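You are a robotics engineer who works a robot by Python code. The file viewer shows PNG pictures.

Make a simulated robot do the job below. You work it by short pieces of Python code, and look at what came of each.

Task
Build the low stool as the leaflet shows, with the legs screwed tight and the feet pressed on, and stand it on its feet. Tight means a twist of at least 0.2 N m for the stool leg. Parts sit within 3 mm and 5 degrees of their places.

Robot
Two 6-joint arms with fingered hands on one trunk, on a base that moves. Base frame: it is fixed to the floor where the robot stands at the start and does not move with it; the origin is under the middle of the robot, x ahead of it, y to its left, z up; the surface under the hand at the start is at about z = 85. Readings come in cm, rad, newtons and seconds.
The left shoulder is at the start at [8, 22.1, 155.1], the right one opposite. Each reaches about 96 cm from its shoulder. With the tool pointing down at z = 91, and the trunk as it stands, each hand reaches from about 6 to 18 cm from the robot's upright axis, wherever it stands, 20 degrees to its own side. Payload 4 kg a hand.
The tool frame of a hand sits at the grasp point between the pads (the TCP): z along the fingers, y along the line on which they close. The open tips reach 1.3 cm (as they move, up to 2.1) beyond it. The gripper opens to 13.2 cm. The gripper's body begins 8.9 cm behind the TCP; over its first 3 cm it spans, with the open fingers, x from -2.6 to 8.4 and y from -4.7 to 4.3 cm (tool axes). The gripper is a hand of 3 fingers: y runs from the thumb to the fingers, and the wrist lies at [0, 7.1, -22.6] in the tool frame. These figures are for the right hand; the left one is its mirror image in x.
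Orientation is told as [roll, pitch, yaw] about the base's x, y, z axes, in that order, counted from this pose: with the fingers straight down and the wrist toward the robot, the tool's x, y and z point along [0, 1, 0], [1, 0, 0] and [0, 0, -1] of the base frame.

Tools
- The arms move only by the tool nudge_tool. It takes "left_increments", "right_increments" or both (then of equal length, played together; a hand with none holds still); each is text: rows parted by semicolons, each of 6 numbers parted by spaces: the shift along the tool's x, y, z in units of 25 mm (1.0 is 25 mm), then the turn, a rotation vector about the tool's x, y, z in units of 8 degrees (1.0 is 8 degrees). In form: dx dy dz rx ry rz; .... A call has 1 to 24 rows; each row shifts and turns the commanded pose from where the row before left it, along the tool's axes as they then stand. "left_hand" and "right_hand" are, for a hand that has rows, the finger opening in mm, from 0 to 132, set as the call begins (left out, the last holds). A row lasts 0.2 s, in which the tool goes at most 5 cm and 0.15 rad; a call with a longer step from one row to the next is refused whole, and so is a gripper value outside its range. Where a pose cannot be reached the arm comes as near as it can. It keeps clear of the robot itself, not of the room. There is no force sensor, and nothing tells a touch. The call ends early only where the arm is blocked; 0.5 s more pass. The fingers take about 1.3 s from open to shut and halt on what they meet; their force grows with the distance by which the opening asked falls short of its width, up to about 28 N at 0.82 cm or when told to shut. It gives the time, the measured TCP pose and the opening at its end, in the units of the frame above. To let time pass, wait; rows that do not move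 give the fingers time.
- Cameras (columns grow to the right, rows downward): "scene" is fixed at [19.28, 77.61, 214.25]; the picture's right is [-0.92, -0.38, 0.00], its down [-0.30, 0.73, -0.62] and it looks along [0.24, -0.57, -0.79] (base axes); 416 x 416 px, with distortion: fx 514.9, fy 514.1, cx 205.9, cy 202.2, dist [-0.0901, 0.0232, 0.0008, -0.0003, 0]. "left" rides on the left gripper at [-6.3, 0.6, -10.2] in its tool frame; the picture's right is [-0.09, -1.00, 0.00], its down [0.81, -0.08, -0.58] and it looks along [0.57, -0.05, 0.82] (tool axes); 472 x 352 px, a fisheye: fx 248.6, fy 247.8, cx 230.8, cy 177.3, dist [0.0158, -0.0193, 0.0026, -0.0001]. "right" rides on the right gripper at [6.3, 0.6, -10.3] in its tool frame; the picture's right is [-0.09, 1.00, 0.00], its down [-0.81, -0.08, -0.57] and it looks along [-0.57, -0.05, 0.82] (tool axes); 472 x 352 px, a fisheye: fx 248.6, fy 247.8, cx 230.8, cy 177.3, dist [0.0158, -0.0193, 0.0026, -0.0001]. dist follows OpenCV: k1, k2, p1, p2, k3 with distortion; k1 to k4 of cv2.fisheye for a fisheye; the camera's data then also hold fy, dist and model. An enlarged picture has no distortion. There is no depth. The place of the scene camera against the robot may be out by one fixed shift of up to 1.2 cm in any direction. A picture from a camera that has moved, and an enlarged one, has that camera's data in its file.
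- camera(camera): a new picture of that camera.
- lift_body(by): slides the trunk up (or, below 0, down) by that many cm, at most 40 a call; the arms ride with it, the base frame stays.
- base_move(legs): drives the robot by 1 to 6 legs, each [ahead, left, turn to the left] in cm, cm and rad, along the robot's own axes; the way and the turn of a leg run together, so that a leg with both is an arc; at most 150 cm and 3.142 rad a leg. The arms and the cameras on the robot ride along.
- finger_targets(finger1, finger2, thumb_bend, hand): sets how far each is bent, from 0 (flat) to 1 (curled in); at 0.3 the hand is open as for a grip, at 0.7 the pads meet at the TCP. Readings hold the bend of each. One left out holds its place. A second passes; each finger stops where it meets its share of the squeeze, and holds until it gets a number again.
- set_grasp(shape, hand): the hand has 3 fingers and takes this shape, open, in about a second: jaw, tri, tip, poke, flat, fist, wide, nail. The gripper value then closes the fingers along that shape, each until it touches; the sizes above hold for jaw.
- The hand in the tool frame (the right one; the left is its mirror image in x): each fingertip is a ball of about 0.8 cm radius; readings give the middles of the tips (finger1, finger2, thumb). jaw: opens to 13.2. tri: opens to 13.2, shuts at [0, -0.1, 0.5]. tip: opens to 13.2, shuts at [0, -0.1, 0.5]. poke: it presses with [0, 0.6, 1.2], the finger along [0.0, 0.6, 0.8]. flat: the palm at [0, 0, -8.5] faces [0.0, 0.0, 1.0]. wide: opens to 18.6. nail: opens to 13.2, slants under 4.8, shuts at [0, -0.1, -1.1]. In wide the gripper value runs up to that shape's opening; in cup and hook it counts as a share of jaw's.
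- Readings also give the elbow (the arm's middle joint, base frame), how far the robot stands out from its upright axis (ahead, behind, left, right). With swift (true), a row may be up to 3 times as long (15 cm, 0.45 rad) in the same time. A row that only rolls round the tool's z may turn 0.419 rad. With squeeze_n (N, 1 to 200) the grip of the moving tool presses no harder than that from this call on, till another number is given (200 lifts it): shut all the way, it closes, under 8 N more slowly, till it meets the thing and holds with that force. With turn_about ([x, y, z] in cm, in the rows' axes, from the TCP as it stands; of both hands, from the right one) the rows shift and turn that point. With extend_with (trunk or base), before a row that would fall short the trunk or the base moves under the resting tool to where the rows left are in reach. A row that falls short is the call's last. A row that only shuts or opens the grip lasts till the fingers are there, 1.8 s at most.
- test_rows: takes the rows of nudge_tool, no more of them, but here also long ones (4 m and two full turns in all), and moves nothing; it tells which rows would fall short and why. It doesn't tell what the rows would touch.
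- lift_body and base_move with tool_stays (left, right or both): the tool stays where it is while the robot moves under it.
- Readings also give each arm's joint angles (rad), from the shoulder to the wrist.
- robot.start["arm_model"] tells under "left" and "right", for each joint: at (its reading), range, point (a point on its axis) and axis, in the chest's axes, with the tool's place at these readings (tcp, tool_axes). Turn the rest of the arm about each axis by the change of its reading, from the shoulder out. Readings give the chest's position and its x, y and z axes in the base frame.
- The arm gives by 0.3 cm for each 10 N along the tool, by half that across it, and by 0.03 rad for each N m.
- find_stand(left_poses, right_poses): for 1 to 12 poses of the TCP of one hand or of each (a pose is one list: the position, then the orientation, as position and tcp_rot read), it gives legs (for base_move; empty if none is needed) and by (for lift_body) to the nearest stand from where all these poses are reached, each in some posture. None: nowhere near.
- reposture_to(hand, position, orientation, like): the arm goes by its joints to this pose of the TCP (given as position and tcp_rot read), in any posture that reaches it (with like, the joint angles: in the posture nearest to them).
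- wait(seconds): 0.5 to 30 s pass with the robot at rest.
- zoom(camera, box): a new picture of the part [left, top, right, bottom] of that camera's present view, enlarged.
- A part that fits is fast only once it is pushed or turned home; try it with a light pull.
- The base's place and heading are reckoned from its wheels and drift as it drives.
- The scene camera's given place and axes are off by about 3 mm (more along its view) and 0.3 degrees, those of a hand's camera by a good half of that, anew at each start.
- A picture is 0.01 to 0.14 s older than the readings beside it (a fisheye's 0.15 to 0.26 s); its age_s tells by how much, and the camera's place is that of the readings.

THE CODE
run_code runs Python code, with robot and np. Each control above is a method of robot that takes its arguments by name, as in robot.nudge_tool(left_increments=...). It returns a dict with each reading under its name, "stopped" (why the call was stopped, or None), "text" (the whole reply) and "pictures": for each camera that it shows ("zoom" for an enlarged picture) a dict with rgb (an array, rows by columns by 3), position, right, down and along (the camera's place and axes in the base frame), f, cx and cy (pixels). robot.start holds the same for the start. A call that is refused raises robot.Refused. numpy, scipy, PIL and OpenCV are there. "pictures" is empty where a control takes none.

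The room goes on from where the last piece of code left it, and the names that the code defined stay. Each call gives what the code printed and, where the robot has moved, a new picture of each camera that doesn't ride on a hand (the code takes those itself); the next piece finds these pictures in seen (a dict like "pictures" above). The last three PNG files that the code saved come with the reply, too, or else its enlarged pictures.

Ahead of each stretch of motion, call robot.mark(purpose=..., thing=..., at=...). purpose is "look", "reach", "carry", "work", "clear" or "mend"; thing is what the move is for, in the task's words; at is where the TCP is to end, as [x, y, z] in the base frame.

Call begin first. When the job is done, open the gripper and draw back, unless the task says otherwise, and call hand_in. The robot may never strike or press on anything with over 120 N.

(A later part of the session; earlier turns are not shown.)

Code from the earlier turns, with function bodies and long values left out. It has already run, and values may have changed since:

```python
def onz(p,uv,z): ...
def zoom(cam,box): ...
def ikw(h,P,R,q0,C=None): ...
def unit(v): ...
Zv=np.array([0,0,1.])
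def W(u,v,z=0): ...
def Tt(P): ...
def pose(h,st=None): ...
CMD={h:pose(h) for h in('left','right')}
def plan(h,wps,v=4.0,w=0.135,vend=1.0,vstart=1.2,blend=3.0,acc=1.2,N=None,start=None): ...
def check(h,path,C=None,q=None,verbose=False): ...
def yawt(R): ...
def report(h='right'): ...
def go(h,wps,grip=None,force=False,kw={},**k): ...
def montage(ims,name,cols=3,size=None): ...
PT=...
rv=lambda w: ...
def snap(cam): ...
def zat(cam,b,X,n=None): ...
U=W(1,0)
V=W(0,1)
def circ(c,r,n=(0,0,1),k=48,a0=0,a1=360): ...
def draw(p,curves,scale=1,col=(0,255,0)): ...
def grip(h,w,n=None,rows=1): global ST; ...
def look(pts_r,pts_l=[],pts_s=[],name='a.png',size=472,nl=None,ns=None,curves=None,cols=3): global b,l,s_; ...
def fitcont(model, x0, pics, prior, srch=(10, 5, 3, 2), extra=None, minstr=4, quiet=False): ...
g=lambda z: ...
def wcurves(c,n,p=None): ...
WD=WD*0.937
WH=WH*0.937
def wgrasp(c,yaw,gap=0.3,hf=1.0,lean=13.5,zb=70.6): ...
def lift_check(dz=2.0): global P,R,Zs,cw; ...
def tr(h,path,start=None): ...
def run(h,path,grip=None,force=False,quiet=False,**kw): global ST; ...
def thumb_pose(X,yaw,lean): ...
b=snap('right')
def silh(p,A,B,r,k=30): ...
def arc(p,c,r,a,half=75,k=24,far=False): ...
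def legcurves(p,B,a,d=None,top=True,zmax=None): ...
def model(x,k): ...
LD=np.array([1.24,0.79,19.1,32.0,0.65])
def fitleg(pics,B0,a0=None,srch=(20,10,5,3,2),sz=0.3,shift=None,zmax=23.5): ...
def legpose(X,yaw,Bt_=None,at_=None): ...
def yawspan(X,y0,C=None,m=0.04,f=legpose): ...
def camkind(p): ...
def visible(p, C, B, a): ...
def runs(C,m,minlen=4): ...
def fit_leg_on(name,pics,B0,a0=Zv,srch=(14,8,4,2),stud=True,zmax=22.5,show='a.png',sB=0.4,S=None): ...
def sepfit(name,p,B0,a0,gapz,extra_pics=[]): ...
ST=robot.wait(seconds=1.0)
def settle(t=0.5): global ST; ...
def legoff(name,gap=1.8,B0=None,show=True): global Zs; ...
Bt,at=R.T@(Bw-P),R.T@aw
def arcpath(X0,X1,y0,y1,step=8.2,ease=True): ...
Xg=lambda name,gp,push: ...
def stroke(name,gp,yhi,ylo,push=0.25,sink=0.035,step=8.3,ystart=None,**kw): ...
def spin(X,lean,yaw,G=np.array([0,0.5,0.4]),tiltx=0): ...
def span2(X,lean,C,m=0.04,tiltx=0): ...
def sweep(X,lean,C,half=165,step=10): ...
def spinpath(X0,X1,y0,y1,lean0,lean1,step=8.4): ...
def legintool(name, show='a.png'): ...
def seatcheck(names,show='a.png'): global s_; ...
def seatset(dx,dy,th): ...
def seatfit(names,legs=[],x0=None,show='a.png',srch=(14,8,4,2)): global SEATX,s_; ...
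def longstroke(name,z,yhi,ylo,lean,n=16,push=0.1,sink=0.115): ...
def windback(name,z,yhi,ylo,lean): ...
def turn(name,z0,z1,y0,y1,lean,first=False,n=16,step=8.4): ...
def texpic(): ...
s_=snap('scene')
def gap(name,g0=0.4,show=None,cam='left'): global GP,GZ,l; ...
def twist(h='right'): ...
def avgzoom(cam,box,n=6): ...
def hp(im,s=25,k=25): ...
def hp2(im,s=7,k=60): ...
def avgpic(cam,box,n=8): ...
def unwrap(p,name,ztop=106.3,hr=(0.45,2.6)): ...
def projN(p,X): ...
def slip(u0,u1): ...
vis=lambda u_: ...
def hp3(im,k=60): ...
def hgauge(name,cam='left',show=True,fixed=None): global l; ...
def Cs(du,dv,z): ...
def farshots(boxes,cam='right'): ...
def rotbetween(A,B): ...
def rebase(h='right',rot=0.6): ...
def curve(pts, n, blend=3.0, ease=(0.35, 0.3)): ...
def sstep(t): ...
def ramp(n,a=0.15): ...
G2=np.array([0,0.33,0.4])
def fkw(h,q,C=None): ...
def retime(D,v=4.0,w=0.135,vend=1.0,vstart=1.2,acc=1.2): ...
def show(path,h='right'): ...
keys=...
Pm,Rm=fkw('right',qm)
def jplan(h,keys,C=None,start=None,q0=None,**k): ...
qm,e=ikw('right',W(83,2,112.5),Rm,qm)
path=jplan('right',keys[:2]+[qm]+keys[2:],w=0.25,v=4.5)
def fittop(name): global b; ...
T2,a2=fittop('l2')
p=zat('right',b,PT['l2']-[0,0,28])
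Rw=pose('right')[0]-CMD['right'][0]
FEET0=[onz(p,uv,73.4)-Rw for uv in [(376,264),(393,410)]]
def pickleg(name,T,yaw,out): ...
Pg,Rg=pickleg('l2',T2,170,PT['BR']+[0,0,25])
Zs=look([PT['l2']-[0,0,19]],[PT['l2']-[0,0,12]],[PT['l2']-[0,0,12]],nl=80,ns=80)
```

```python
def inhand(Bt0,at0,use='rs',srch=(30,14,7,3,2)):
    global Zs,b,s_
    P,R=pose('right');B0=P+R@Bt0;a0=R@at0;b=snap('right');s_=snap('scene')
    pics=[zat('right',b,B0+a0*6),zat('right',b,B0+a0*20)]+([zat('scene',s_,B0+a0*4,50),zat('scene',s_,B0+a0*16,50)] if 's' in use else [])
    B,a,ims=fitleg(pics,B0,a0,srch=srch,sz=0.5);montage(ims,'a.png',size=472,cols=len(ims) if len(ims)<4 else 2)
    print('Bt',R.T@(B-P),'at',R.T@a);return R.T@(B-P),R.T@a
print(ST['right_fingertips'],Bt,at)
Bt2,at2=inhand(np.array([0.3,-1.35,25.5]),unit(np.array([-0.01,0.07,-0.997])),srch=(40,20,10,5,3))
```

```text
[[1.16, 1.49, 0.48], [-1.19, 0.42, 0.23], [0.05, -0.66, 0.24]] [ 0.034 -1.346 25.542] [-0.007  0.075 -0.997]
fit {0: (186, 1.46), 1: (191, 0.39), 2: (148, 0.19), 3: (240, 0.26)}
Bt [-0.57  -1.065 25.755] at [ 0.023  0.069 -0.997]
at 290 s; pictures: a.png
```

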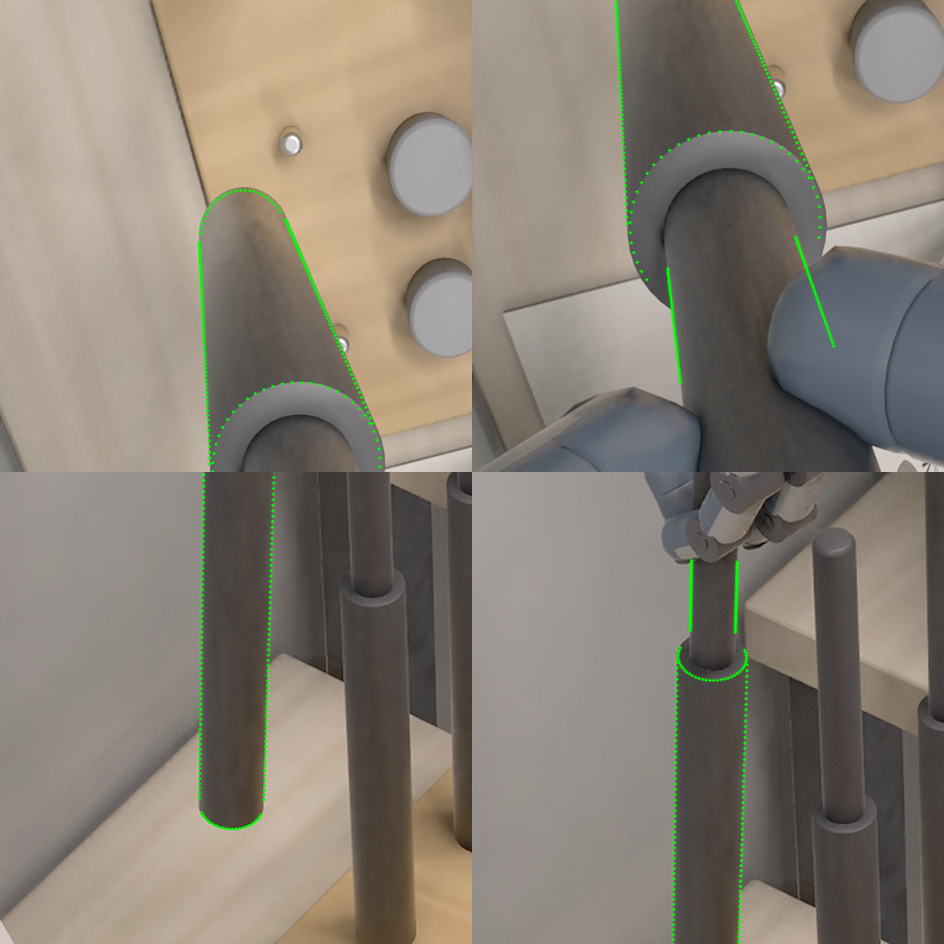

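```python
Bt,at=Bt2,at2
def washoff(name,cam='scene',pic=None):
    S=PT[name];p=zat(cam,pic or snap(cam),S-[0,0,1],30 if cam!='right' else None)
    ms=lambda x,k:[circ(S+[*x,0],0.29,Zv,30)]+silh(p,S+[*x,-1.2],S+[*x,-0.2],0.39,10)
    mw=lambda x,k:wcurves(S+[*x,-1.52],Zv,p)[1:]
    xs=fitcont(ms,[0,0],[p],np.array([.3,.3]),srch=(8,4,2),minstr=3,quiet=True);xw=fitcont(mw,[0,0],[p],np.array([.3,.3]),srch=(10,5,2),minstr=3,quiet=True)
    return np.r_[xw-xs,0],draw(p,ms(xs,0)+mw(xw,0),472/p['rgb'].shape[0])
WO={};ims=[]
for nm in('BR','FL','FR'):
    WO[nm],im=washoff(nm);ims.append(im);print(nm,'washer-stud',Tt(WO[nm]))
montage(ims,'a.png',size=472)
for nm in('BR','FL','FR'): print(nm,yawspan(PT[nm]+[0,0,0.5],170),yawspan(PT[nm]-[0,0,1.1],170))
Xb=lambda:CMD['right'][0]+CMD['right'][1]@Bt
print(Tt(Xb()))
path=plan('right',[legpose(W(73,-20,83.3),170),legpose(PT['BR']+[0,0,4.5],165),legpose(PT['BR']+[0,0,0.6],165)],v=3.5,vend=0.6,blend=4)
print(len(path),check('right',path))
for P,R in path: print(Tt(P+R@Bt).round(1))
```

```text
BR washer-stud [-0.044  0.089  0.   ]
FL washer-stud [0.089 0.043 0.   ]
FR washer-stud [-0.047  0.011  0.   ]
BR [128, 212] [124, 212]
FL [138, 236] [134, 238]
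FR [152, 226] [148, 226]
[ 87.31  -23.553  82.895]
14 (0.168, 0.11, array([-0.831,  0.311,  0.   ,  1.632, -0.558, -1.626, -2.183]))
[ 85.4 -23.1  82.9]
[ 82.3 -22.3  83. ]
[ 78.5 -21.4  83.1]
[ 74.9 -20.2  83.2]
[ 72.1 -18.   83. ]
[ 70.4 -15.   82.7]
[ 68.8 -12.   82.3]
[67.3 -9.  81.9]
[65.7 -6.  81.5]
[64.1 -3.  81.1]
[62.6 -0.  80.7]
[61.2  2.7 79.8]
[61.   3.  77.6]
[61.   3.  76.5]
at 290 s; pictures: a.png
```

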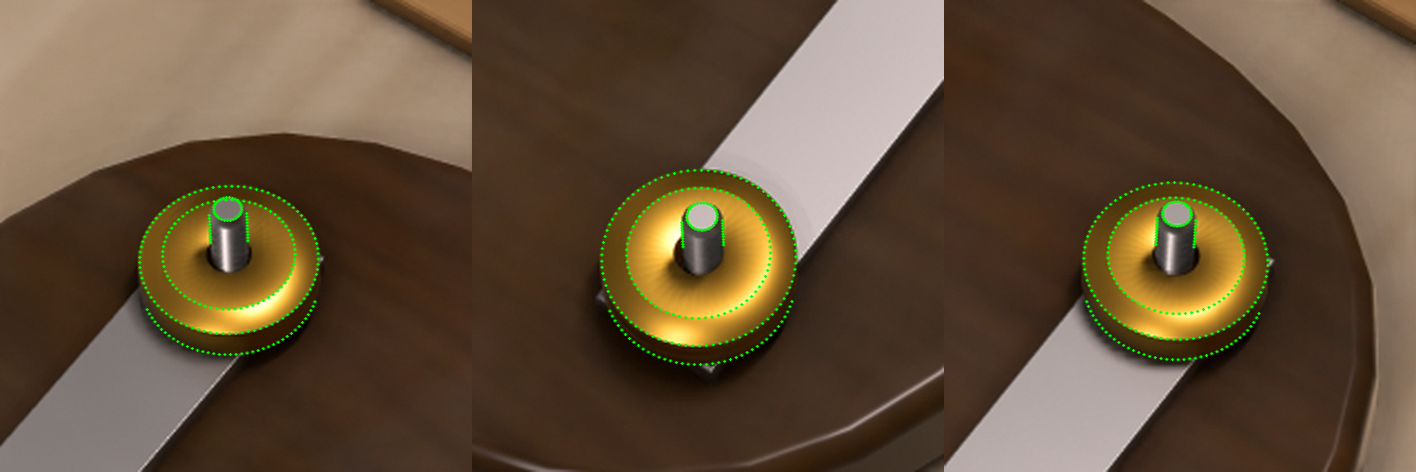

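```python
YP=205
robot.mark(purpose='carry',thing='stool leg 2',at=list(legpose(PT['BR']-[0,0,1.0],YP)[0]))
go('right',[legpose(W(73,-20,83.3),175),legpose(PT['BR']+[0,0,4.5],YP),legpose(PT['BR']+[0,0,0.6],YP)],v=3.3,vend=0.6,blend=4)
settle();report();print(ST['right_fingertips'])
legoff('BR',gap=2.1)
```

```text
right t=293.3 tab [ 61.545   3.513 102.25 ] yaw_t -155.0 err [-0.079  0.156  0.019] [-0.    -0.006  0.002] w 0.61 chest z 150.79 stopped: None
right t=293.8 tab [ 61.543   3.522 102.26 ] yaw_t -155.0 err [-0.081  0.165  0.029] [-0.    -0.006  0.002] w 0.61 chest z 150.79 stopped: None
[[1.18, 1.29, 0.51], [-1.19, 0.42, 0.23], [0.05, -0.66, 0.24]]
fit {0: (130, 0.39)}
fit {0: (229, 0.22)}
washer shift [0.051 0.065 0.001] leg-washer [ 0.244 -0.374  2.101] axis [-0.016  0.02   1.   ]
fit {0: (95, 0.24)}
fit {0: (70, 0.26), 1: (95, 0.25)}
washer shift [0.149 0.072 0.148] leg-washer [ 0.128 -0.055  1.789] axis [-0.009  0.006  1.   ]
fit {0: (144, 0.25)}
fit {0: (95, 0.24), 1: (247, 0.23)}
washer shift [-0.007  0.079  0.   ] leg-washer [ 0.296 -0.514  2.1  ] axis [-0.01   0.017  1.   ]
at 294 s; pictures: scene, a.png
```

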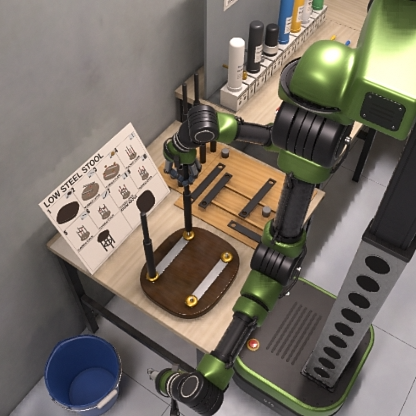

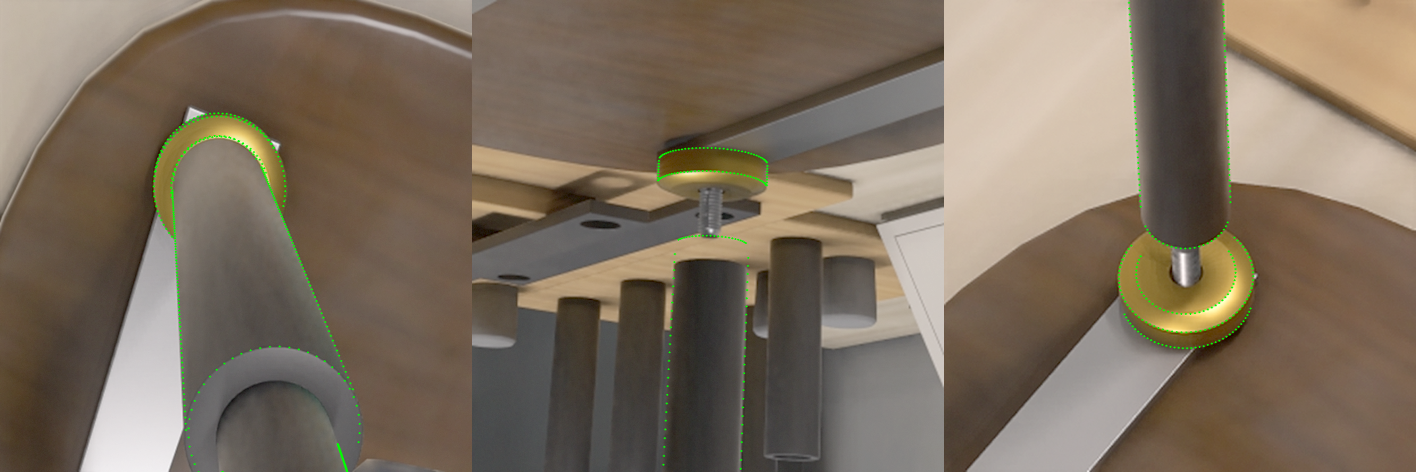

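```python
def legstud(name,gap,d0=(0,0),a0=None,srch=(14,8,4,2),stud=True):
    global Zs
    S=PT[name];Zs=look([S+[0,0,8]],[S,S+[0,0,15]],[S,S+[0,0,15]],nl=40,ns=40)
    w0=S+[0,0,-1.52]+WO[name];B0=S+W(d0[0],d0[1],gap-1.52);a0=Zv if a0 is None else a0;cam=[0,1,1,2,2]
    def wparts(p,d):
        cw=w0+d
        if camkind(p)==1:
            c=[arc(p,cw-Zv*WD[3],WD[2],Zv,80,40),arc(p,cw-Zv*WH,WD[2],Zv,80,40)]+silh(p,cw-Zv*WH*0.95,cw-Zv*0.25,WD[2],8)
            return c
        return wcurves(cw,Zv,p)[1:]
    sh=[];ov={}
    for k in(0,1,3):
        p=Zs[k];masks=[runs(C,visible(p,C,B0,a0)) for C in wparts(p,np.zeros(3))]
        mw=lambda x,k_:[C[i:j] for C,rs in zip(wparts(p,x),masks) for i,j in rs]+(silh(p,S+x-Zv*1.2,S+x-Zv*0.2,0.38,40) if k==1 and stud else [])
        x=fitcont(mw,np.zeros(3),[p],np.array([.3,.3,.3 if k==1 else .01]),srch=(14,8,4,2),minstr=3,quiet=True);sh.append(x);ov[k]=mw(x,0)
    ax=lambda x:unit(a0+x[3]*U+x[4]*V)
    def ml(x,k):
        c=cam[k];a=unit(ax(x)+x[5+2*c]*U+x[6+2*c]*V);cs=legcurves(Zs[k],B0+sh[c]+x[:3],a,top=False,zmax=21.0)
        return cs if k in(0,2,4) else cs[:2]+[cs[4]]
    x=fitcont(ml,np.zeros(11),Zs,np.array([.5,.5,.5,.02,.02]+[.002]*6),srch=srch,minstr=3)
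    montage([draw(dict(Zs[k],rgb=g(Zs[k])),ov.get(k,[])+ml(x,k),472/Zs[k]['rgb'].shape[0]) for k in(0,1,3)],'a.png',size=472)
    d=B0+x[:3]-S;print('shifts',[Tt(s).round(2) for s in sh],'\nleg-stud',Tt(d),'gap %.2f'%(d[2]+1.52),'axis',Tt(ax(x)));return d,ax(x)
d,a=legstud('BR',2.55,(0.15,-0.2),unit(W(-0.012,0.015,1)))
```

```text
fit {0: (246, 0.22), 1: (68, 1.24), 2: (91, 0.43), 3: (95, 0.77), 4: (248, 0.26)}
shifts [array([ 0.09, -0.04,  0.  ]), array([-0.1 ,  0.41,  0.29]), array([ 0.04, -0.01,  0.  ])] 
leg-stud [ 0.183 -0.265  0.914] gap 2.43 axis [-0.012  0.017  1.   ]
at 294 s; pictures: a.png
```

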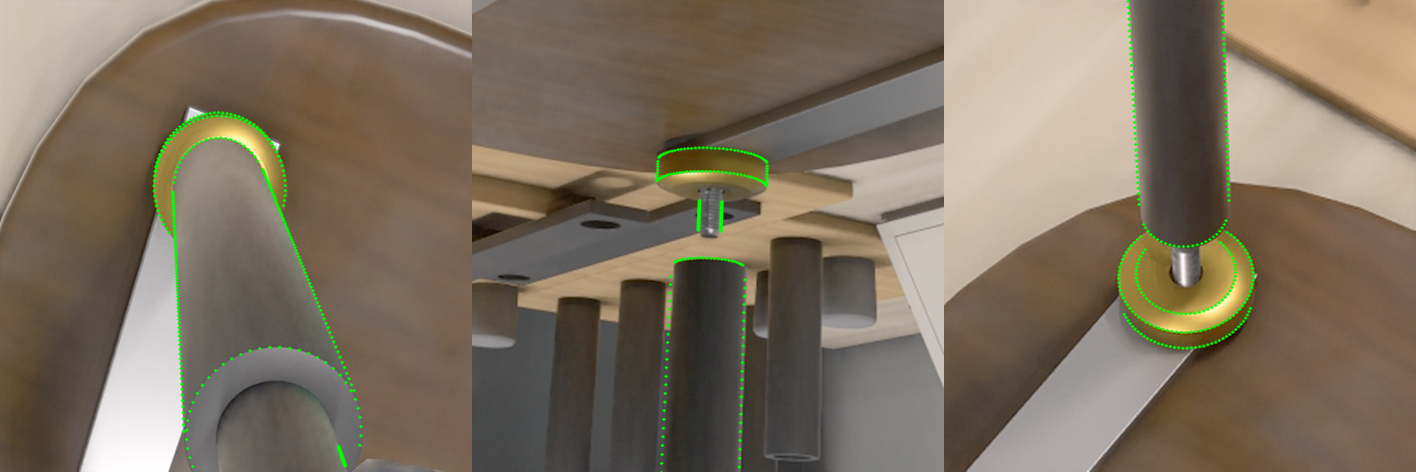

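```python
def updleg(name,d,a):
    global Bt,at
    P,R=CMD['right'];Bt=R.T@(PT[name]+d-P);at=R.T@a;print('Bt',Bt,'at',at)
updleg('BR',d,a)
go('right',[legpose(PT['BR']+[0,0,0.45],YP)],v=0.5,vstart=0.5,vend=0.4)
settle();report()
d,a=legstud('BR',1.97)
```

```text
Bt [-0.245 -1.097 25.445] at [ 0.003  0.073 -0.997]
right t=294.8 tab [ 61.669   3.263 101.83 ] yaw_t -155.0 err [-0.082  0.073  0.064] [-0.003 -0.005  0.001] w 0.63 chest z 150.79 stopped: None
right t=295.3 tab [ 61.685   3.287 101.84 ] yaw_t -155.0 err [-0.066  0.097  0.074] [-0.003 -0.005  0.001] w 0.63 chest z 150.79 stopped: None
fit {0: (252, 0.23), 1: (73, 0.7), 2: (174, 0.41), 3: (97, 0.22), 4: (244, 0.22)}
shifts [array([0.02, 0.  , 0.  ]), array([-0.02,  0.3 ,  0.24]), array([ 0.04, -0.01,  0.  ])] 
leg-stud [ 0.056 -0.363  0.396] gap 1.92 axis [-0.001  0.011  1.   ]
at 295 s; pictures: scene, a.png
```

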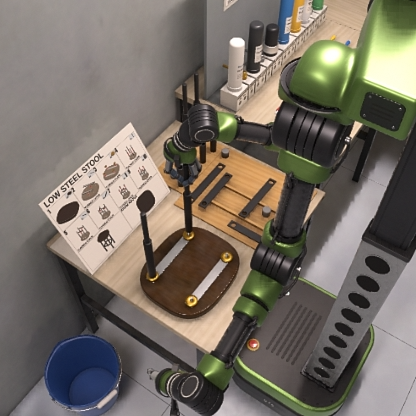

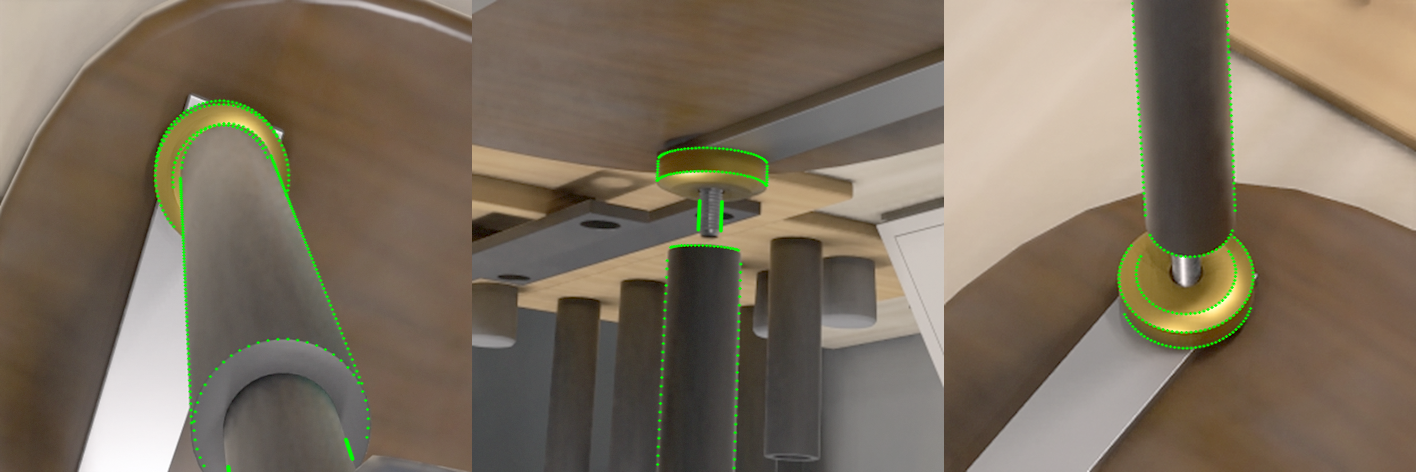

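```python
def shift(dv,h='right',n=1):
    P,R=CMD[h];run(h,[(P+np.array(dv)*k/n,R) for k in range(1,n+1)])
shift(-d*[1,1,0]-[0,0,0.15]);settle()
d,a=legstud('BR',1.77,a0=a)
```

```text
right t=296.0 tab [ 61.577   3.458 101.7  ] yaw_t -155.0 err [-0.118 -0.094  0.084] [-0.003 -0.005  0.001] w 0.61 chest z 150.79 stopped: None
fit {0: (245, 0.23), 1: (74, 0.72), 2: (184, 0.39), 3: (101, 0.24), 4: (242, 0.24)}
shifts [array([ 0.06, -0.16,  0.  ]), array([-0.  ,  0.27,  0.23]), array([ 0.04, -0.01,  0.  ])] 
leg-stud [-0.092 -0.302  0.265] gap 1.79 axis [0.    0.022 1.   ]
at 297 s; pictures: scene, a.png
```

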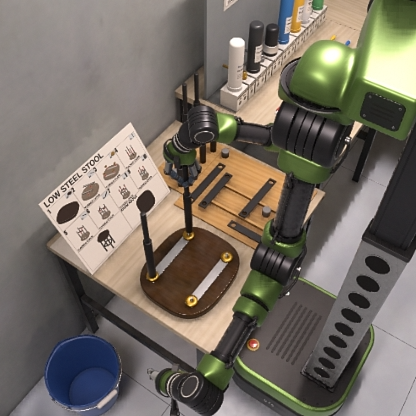

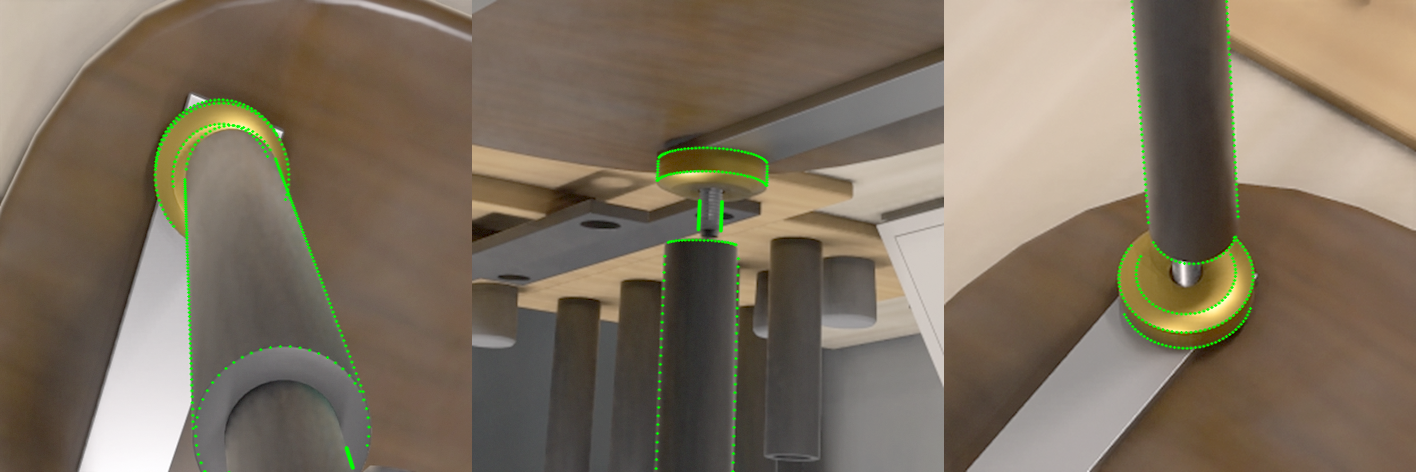

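```python
P,R=pose('right');print(R.T@(PT['BR']+d-P),R.T@a,ST['right_fingertips']);za=zoom('right',[170,60,290,180])['rgb']
settle(1.0);d,a=legstud('BR',1.79,Tt(d)[:2],a0=a)
P,R=pose('right');print(R.T@(PT['BR']+d-P),R.T@a,ST['right_fingertips']);zb=zoom('right',[170,60,290,180])['rgb']
montage([za,zb,np.clip((zb.astype(float)-za)*3+128,0,255).astype(np.uint8)],'b.png',size=472)
```

```text
[ 0.188 -0.849 25.582] [-0.013  0.06  -0.998] [[1.18, 1.29, 0.51], [-1.16, 0.38, 0.38], [0.01, -0.78, 0.3]]
fit {0: (247, 0.22), 1: (74, 0.71), 2: (190, 0.4), 3: (100, 0.23), 4: (242, 0.24)}
shifts [array([ 0.05, -0.16,  0.  ]), array([-0.02,  0.31,  0.24]), array([ 0.04, -0.01,  0.  ])] 
leg-stud [-0.111 -0.301  0.257] gap 1.78 axis [0.001 0.022 1.   ]
[ 0.182 -0.842 25.582] [-0.012  0.06  -0.998] [[1.18, 1.29, 0.51], [-1.16, 0.38, 0.38], [0.01, -0.78, 0.3]]
at 298 s; pictures: scene, a.png, b.png
```

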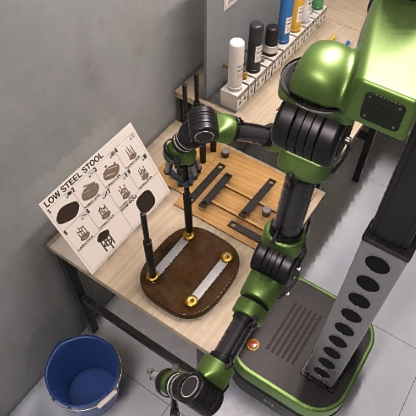

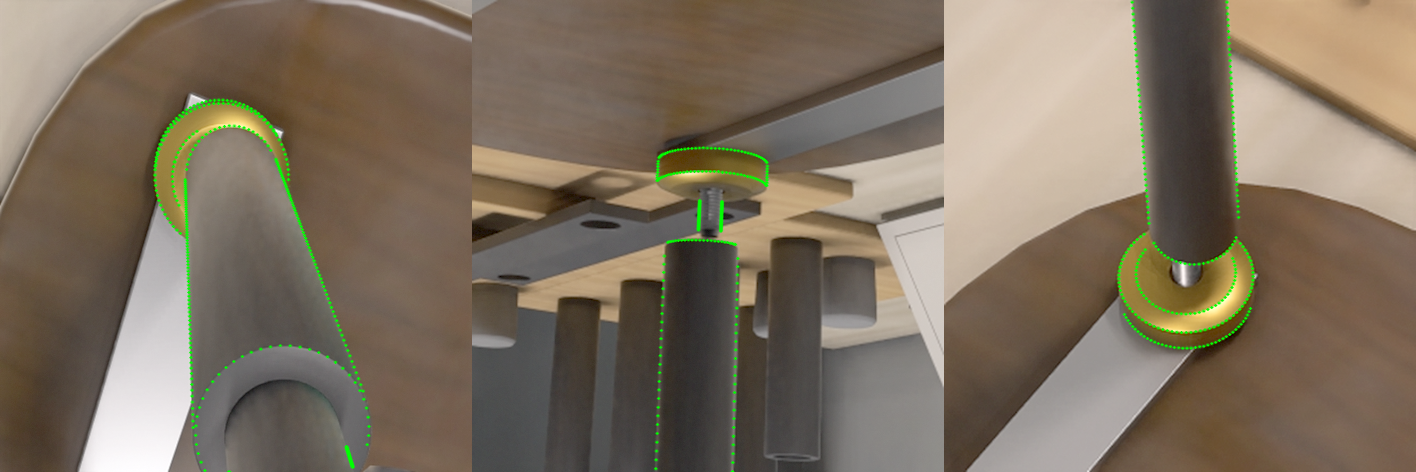

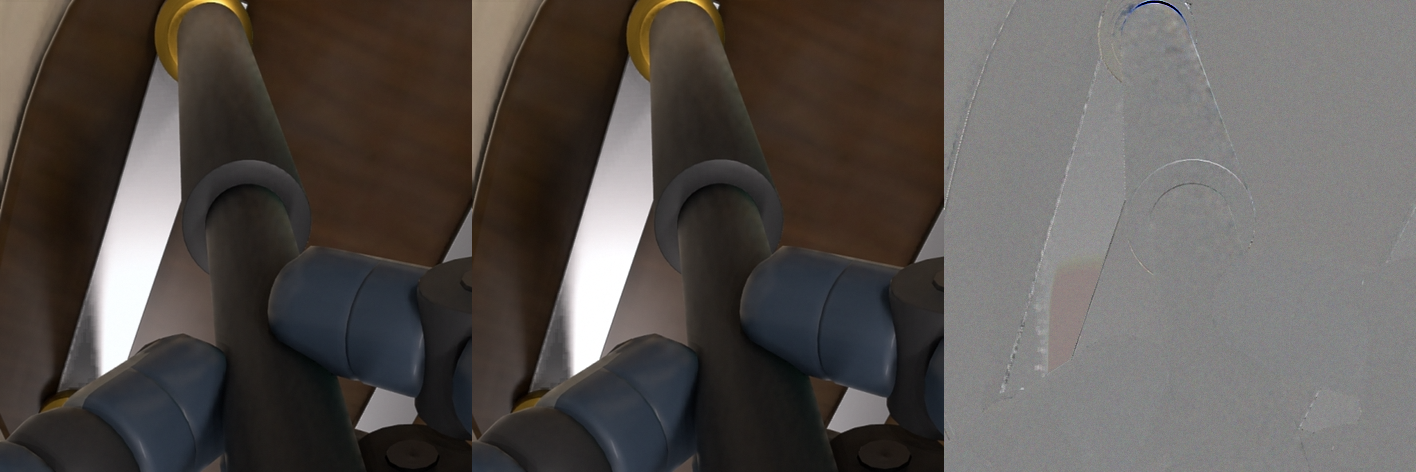

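```python
shift(-d*[1,1,0],n=2);settle()
d,a=legstud('BR',1.77,a0=a)
```

```text
right t=298.3 tab [ 61.627   3.99  101.55 ] yaw_t -155.0 err [-0.178  0.137 -0.066] [-0.003 -0.005  0.001] w 0.55 chest z 150.79 stopped: None
fit {0: (195, 0.25), 1: (71, 0.8), 2: (188, 0.44), 3: (103, 0.28), 4: (238, 0.25)}
shifts [array([-0.04,  0.01,  0.  ]), array([-0.05,  0.34,  0.25]), array([ 0.04, -0.01,  0.  ])] 
leg-stud [0.002 0.067 0.238] gap 1.76 axis [0.003 0.021 1.   ]
at 299 s; pictures: scene, a.png
```

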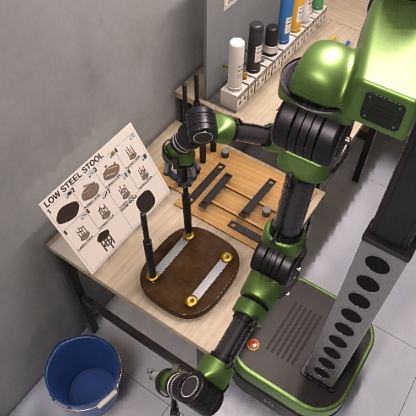

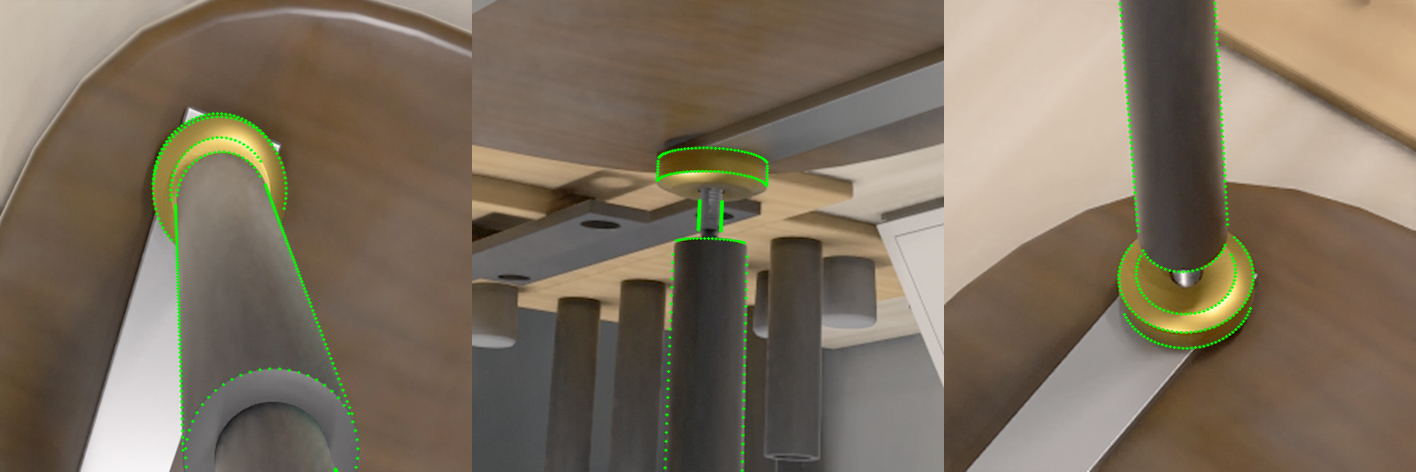

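```python
P,R=CMD['right'];run('right',[(P+W(0,-0.05,-0.2),R),(P+W(0,-0.06,-0.45),R),(P+W(0,-0.08,-0.7),R)]);settle()
d,a=legstud('BR',1.15,a0=a,stud=False,srch=(18,10,4,2))
```

```text
right t=299.7 tab [ 61.744   3.923 100.95 ] yaw_t -155.0 err [-0.062  0.149  0.034] [-0.003 -0.005  0.001] w 0.55 chest z 150.79 stopped: None
fit {0: (218, 0.21), 1: (78, 0.49), 2: (208, 0.62), 3: (105, 0.24), 4: (231, 0.24)}
shifts [array([0.07, 0.  , 0.  ]), array([0.14, 0.07, 0.16]), array([ 0.04, -0.01,  0.  ])] 
leg-stud [ 0.023 -0.004 -0.407] gap 1.11 axis [0.003 0.022 1.   ]
at 300 s; pictures: scene, a.png
```

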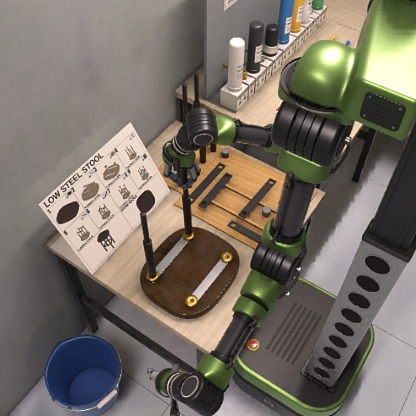

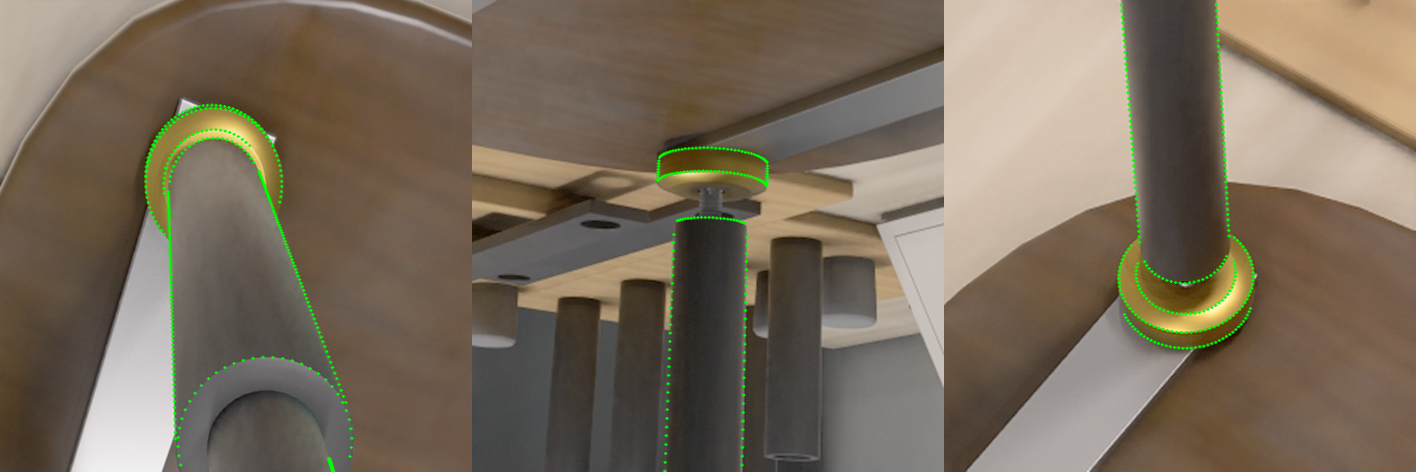

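```python
def firststroke(name,d,a,y0,y1,push=0.2):
    P,R=CMD['right'];e=pose('right')[0]-P;dz=d[2]+1.52-0.49+push;lat=-a*[1,1,0]*25.2
    pa=[(P+lat*f1-Zv*dz*f2,R) for f1,f2 in((0.5,0.25),(1,0.65),(1,1))]
    P1=pa[-1][0];c=np.r_[(PT[name]-e)[:2],P1[2]];n=int(np.ceil((y0-y1)/8.3));pb=[]
    for k in range(1,n+1):
        Q=rv([0,0,np.radians(y1-y0)*k/n]);pb.append((c+Q@(P1-c)-Zv*0.125*(y0-y1)/360*k/n,Q@R))
    return pa,pb
pa,pb=firststroke('BR',d,a,YP,126)
print(check('right',pa+pb))
robot.mark(purpose='work',thing='stool leg 2',at=list(pb[-1][0]))
run('right',pa+pb);settle();report();print(ST['right_fingertips'])
gap('BR',0.45);seatfit(['FL','FR'],['BL'],show=None)
montage([GZ,snap('right')['rgb']],'a.png',size=472)
```

```text
(0.094, 0.14, array([-0.826,  0.367,  0.   ,  1.486, -0.652, -1.914, -1.585]))
right t=303.3 tab [ 61.664   2.516 100.2  ] yaw_t 125.9 err [0.144 0.244 0.135] [-0.002 -0.007 -0.002] w 0.67 chest z 150.79 stopped: None
right t=303.8 tab [ 61.664   2.516 100.2  ] yaw_t 125.8 err [0.144 0.244 0.135] [-0.005 -0.008 -0.003] w 0.67 chest z 150.79 stopped: None
[[1.18, 1.29, 0.51], [-1.25, 0.53, 0.49], [-0.05, -0.69, 0.19]]
BR gap 0.520 lateral -0.02 tilt 0.000 washer lat 0.15 z 0.13
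-0.40:108 -0.36:212 -0.32:327 -0.28:340 -0.24:290 -0.20:250 -0.16:223 -0.12:198 -0.08:174 -0.04:143 -0.00:99 0.04:74 0.08:64 0.12:60 0.16:60 0.20:54 0.24:46 0.28:48 0.32:48 0.36:45 0.40:52 0.44:54 0.48:43 0.52:36 0.56:30 0.60:27
fit {0: (50, 0.19), 1: (50, 0.65), 2: (60, 0.29)}
seat [-0.271  0.177  0.   ] 0.78
at 304 s; pictures: scene, a.png
```

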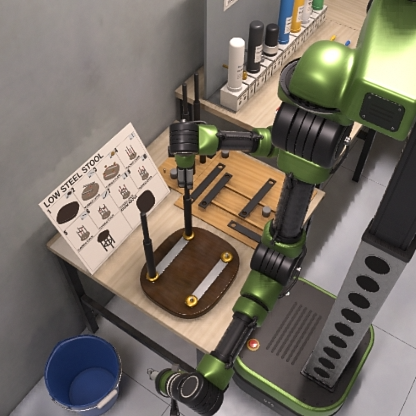

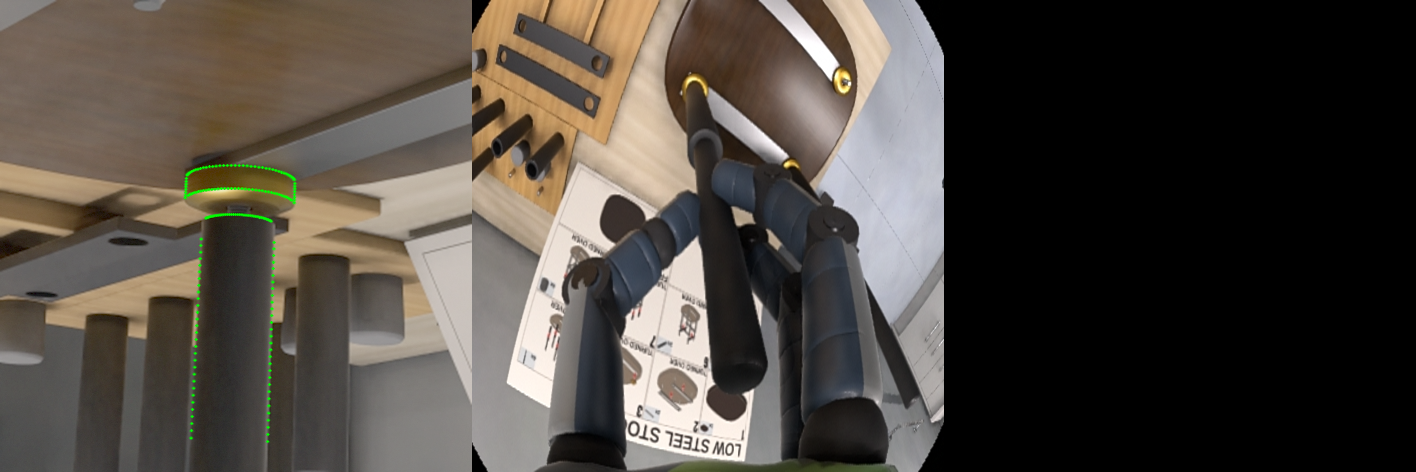

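```python
def toleg(name,yaw,frm):
    P,R=CMD['right'];Xh=PT[name]+[0,0,2.1]
    robot.mark(purpose='reach',thing='stool leg '+name[1],at=list(PT[name]-[0,0,6.5]))
    S=PT[frm];G_=R.T@(np.r_[S[:2],P[2]]-P)
    wp=[(np.r_[S[:2],110.5]-R@G_,R),spin(Xh+[0,0,4],0,yaw,G2),spin(Xh,0,yaw,G2)]
    path=[CMD['right']]*2+plan('right',wp,v=4.2,vstart=0.8,blend=2.5);print(len(path),check('right',path));return path
path=toleg('l3',165,'BR')
for P,R in path: print(Tt(P).round(1),round(yawt(R)),end=' | ')
```

```text
17 (-0.085, 0.12, array([-0.032,  0.516,  0.   ,  1.384, -0.194, -1.231, -2.849]))
[ 61.5   2.3 100.1] 126 | [ 61.5   2.3 100.1] 126 | [ 61.5   2.3 101.5] 126 | [ 61.5   2.3 104.1] 126 | [ 61.5   2.3 107.8] 126 | [ 63.    0.3 110.4] 128 | [ 65.5  -3.1 110.3] 132 | [ 68.   -6.5 110.1] 136 | [ 70.5  -9.8 110. ] 140 | [ 73.  -13.2 109.9] 144 | [ 75.4 -16.6 109.7] 148 | [ 77.9 -19.9 109.6] 152 | [ 80.4 -23.3 109.4] 156 | [ 82.9 -26.7 109.3] 160 | [ 85.2 -29.8 109. ] 164 | [ 85.9 -30.7 106.7] 165 | [ 85.9 -30.7 105.1] 165 |
at 304 s; pictures: none, as the robot has not moved
```

```python
def toleg(name,yaw,frm,ymid):
    P,R=CMD['right'];Xh=PT[name]+[0,0,2.1]
    robot.mark(purpose='reach',thing='stool leg '+name[1],at=list(PT[name]-[0,0,6.5]))
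    S=PT[frm];G_=R.T@(np.r_[S[:2],P[2]]-P);R1=rv([0,0,np.radians((ymid-yawt(R)+180)%360-180)])@R
    wp=[(np.r_[S[:2],110.3]-R1@G_,R1),spin(Xh+[0,0,4],0,yaw,G2),spin(Xh,0,yaw,G2)]
    path=[CMD['right']]*2+plan('right',wp,v=4.2,vstart=0.8,blend=2.5);print(len(path),check('right',path));return path
path=toleg('l3',165,'BR',152)
if check('right',path)[0]>0.04:
    run('right',path,grip=40);settle();report()
    T3,a3=fittop('l3');print(Tt(T3),Tt(a3))
    H=hgauge('BR',show=False);gap('BR',0.5)
```

```text
18 (0.094, 0.16, array([-0.032,  0.516,  0.   ,  1.384, -0.194, -1.231, -2.849]))
right t=308.9 tab [ 85.971 -30.747 105.18 ] yaw_t 165.2 err [ 0.066 -0.035  0.047] [-0.001 -0.001  0.003] w 4.14 chest z 150.82 stopped: None
right t=309.4 tab [ 85.96 -30.74 105.18] yaw_t 165.2 err [ 0.054 -0.027  0.047] [-0.001 -0.001  0.003] w 4.14 chest z 150.82 stopped: None
fit {0: (109, 0.15), 1: (155, 0.27), 2: (60, 0.18)}
[ 0.233 -0.157  0.16   0.001  0.001]
[ 85.82  -30.784 102.793] [0.001 0.001 1.   ]
height -0.0000 [0.128 0.21 ] [0.09 0.21]
BR gap 0.519 lateral -0.02 tilt 0.003 washer lat 0.11 z 0.21
-0.40:132 -0.36:277 -0.32:395 -0.28:404 -0.24:360 -0.20:310 -0.16:271 -0.12:241 -0.08:212 -0.04:176 -0.00:127 0.04:90 0.08:77 0.12:71 0.16:69 0.20:62 0.24:53 0.28:57 0.32:56 0.36:52 0.40:60 0.44:62 0.48:51 0.52:42 0.56:38 0.60:35
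at 309 s; pictures: scene, a.png
```

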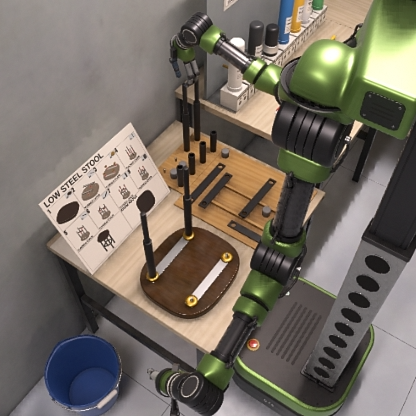

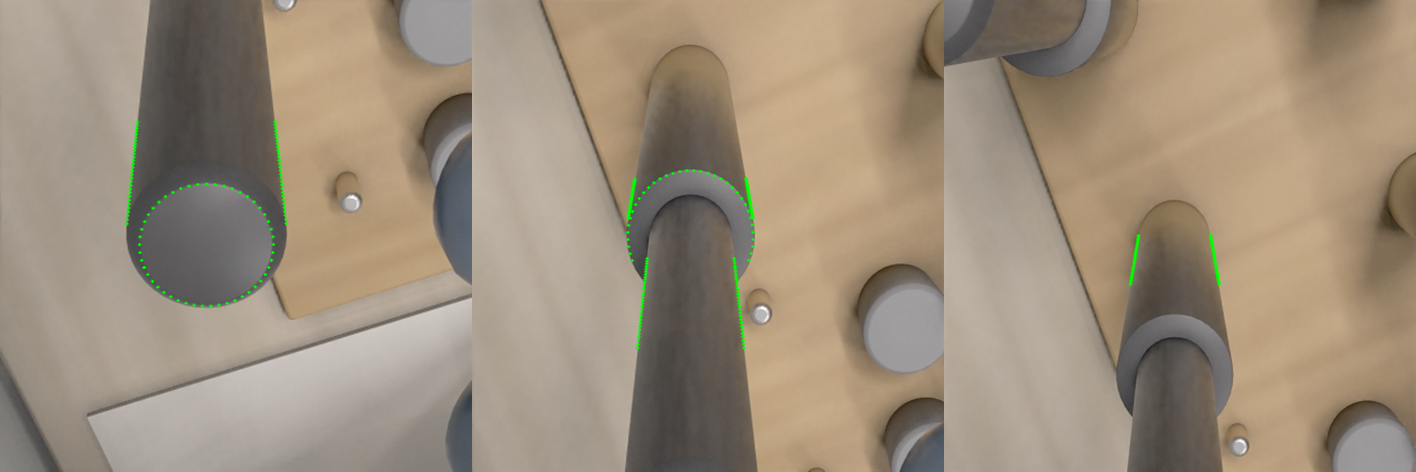

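```python
def leg_at_tips(T):
    P,R=pose('right');b=snap('right');G0=np.r_[T[:2],P[2]]
    pics=[zat('right',b,G0-[0,0,1]),zat('right',b,G0+[0,0,4.5])]
    def model(x,k):
        G=G0+x[0]*U+x[1]*V;p=pics[k];Tq=np.r_[G[:2],T[2]+x[2]]
        return silh(p,G-Zv*5,G+Zv*5.5,LD[1],80)+([circ(Tq,LD[4],Zv,40)] if k==1 else [])
    x=fitcont(model,[0,0,0],pics,np.array([.3,.3,.05]),srch=(30,14,6,3),minstr=3,quiet=True)
    montage([draw(dict(p,rgb=g(p)),model(x,k)) for k,p in enumerate(pics)],'b.png',size=472,cols=2)
    return R.T@(G0+x[0]*U+x[1]*V-P)
def pickleg(name,T,yaw,out,n=22):
    e=pose('right')[0]-CMD['right'][0];Tc=T-e*[1,1,0]
    Pg,Rg=spin(np.r_[Tc[:2],95.75],0,yaw,G2)
    go('right',[(np.r_[Pg[:2],Pg[2]+6.5],Rg),(Pg,Rg)],v=3,blend=1,vend=0.5)
    t=leg_at_tips(T);print('leg in tool',t);dx=np.clip(t[0],-0.3,0.3) if abs(t[0])>0.05 else 0
    Pg=Pg+Rg[:,0]*dx
    run('right',[(Pg,Rg)],grip=0,squeeze_n=n);print(ST['right_fingertips'])
    robot.mark(purpose='carry',thing='stool leg '+name[1],at=list(out))
    return Pg,Rg
print(Tt(np.array(ST['left_elbow'])))
Pg,Rg=pickleg('l3',T3,165,PT['FL']+[0,0,24.5])
Bt=np.array([0,-1.1,25.45]);at=unit(np.array([0,0.07,-0.997]));YP=228
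path=plan('right',[(Pg+[0,0,12.7],Rg),legpose(W(66,-24,83.3),172),legpose(W(52,-6,83),195),legpose(PT['FL']+[0,0,5.5],YP),legpose(PT['FL']+[0,0,3.0],YP)],v=3.5,vstart=0.6,vend=0.6,blend=2.5)
print(len(path),check('right',path),tr('right',path))
for P,R in path: print(Tt(P+R@Bt).round(1),end='|')
```

```text
[ 23.814  18.209 113.68 ]
right t=310.9 tab [ 86.191 -30.772  96.22 ] yaw_t 165.2 err [0.106 0.069 0.07 ] [-0.001 -0.001  0.003] w 4.14 chest z 150.82 stopped: None
leg in tool [ 0.057  0.237 -0.   ]
right t=313.1 tab [ 86.101 -30.924  96.22 ] yaw_t 165.2 err [ 0.031 -0.028  0.07 ] [-0.001  0.001  0.003] w 0.81 chest z 150.81 stopped: None
[[1.16, 1.09, 0.43], [-1.22, 1.28, 0.5], [0.05, -1.04, 0.19]]
27 (0.114, 0.12, array([-1.204,  0.453,  0.   ,  1.48 , -0.214, -1.341, -2.794])) (True, 'every row is in reach')
[ 87.1 -31.2  71.9]|[ 87.1 -31.2  74.3]|[ 87.1 -31.2  77.6]|[ 87.1 -31.2  81.1]|[ 85.  -30.5  83.4]|[ 81.5 -29.2  83.4]|[ 77.9 -28.   83.3]|[ 74.3 -26.8  83.3]|[ 70.8 -25.6  83.3]|[ 67.3 -24.3  83.3]|[ 64.5 -22.1  83.3]|[ 62.4 -19.4  83.2]|[ 60.3 -16.7  83.2]|[ 58.2 -14.   83.1]|[ 56.1 -11.3  83.1]|[54.  -8.6 83. ]|[52.2 -5.7 83. ]|[51.3 -2.5 82.8]|[50.6  0.9 82.6]|[49.9  4.2 82.4]|[49.2  7.5 82.2]|[48.6 10.9 82. ]|[47.9 14.2 81.8]|[47.2 17.6 81.6]|[46.6 20.8 81.4]|[46.3 22.3 80. ]|[46.3 22.3 78.8]|
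at 313 s; pictures: scene, b.png
```

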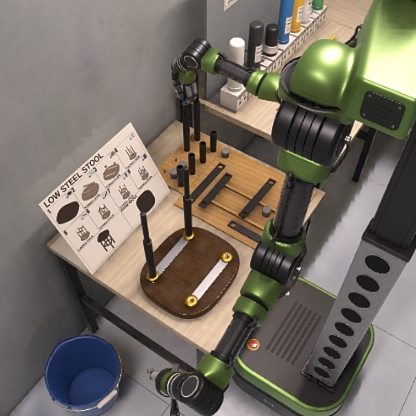

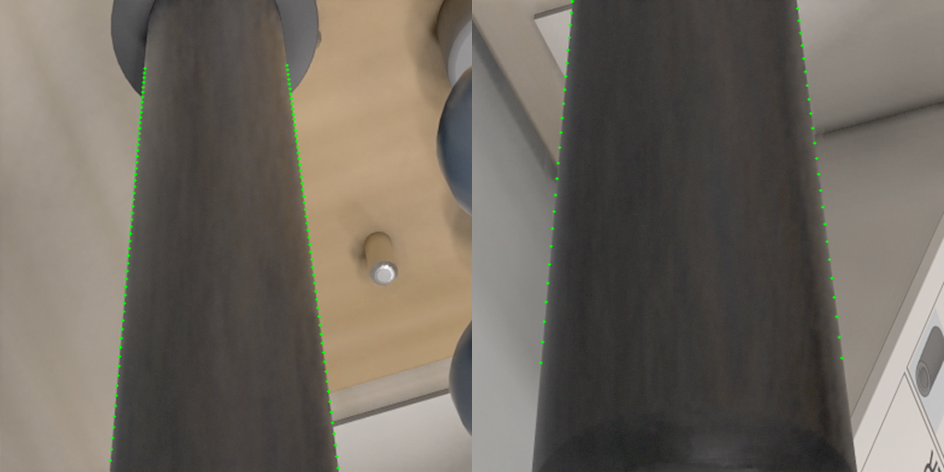

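```python
path=plan('right',[(Pg+[0,0,12.7],Rg),legpose(W(66,-24,83.3),172),legpose(W(52,-6,83),195),legpose(PT['FL']+[0,0,5.0],YP),legpose(PT['FL']+[0,0,2.0],YP)],v=4.2,vstart=0.7,vend=0.7,blend=2.5)
print(len(path));run('right',path);settle();print(ST['right_fingertips'])
Bt2,at2=inhand(Bt,at,srch=(40,20,10,5,3));print(Tt(pose('right')[0]+pose('right')[1]@Bt2-PT['FL']))
```

```text
24
right t=318.5 tab [ 46.737  22.673 103.36 ] yaw_t -131.9 err [-0.027 -0.096  0.048] [-0.001 -0.003  0.002] w 0.79 chest z 150.75 stopped: None
[[1.17, 0.93, 0.43], [-1.18, 1.2, 0.41], [0.01, -0.94, 0.26]]
fit {0: (187, 0.47), 1: (164, 0.76), 2: (159, 0.5), 3: (237, 0.68)}
Bt [-0.171 -1.024 25.861] at [-0.004  0.062 -0.998]
[-0.106 -0.031  1.641]
at 319 s; pictures: scene, a.png
```

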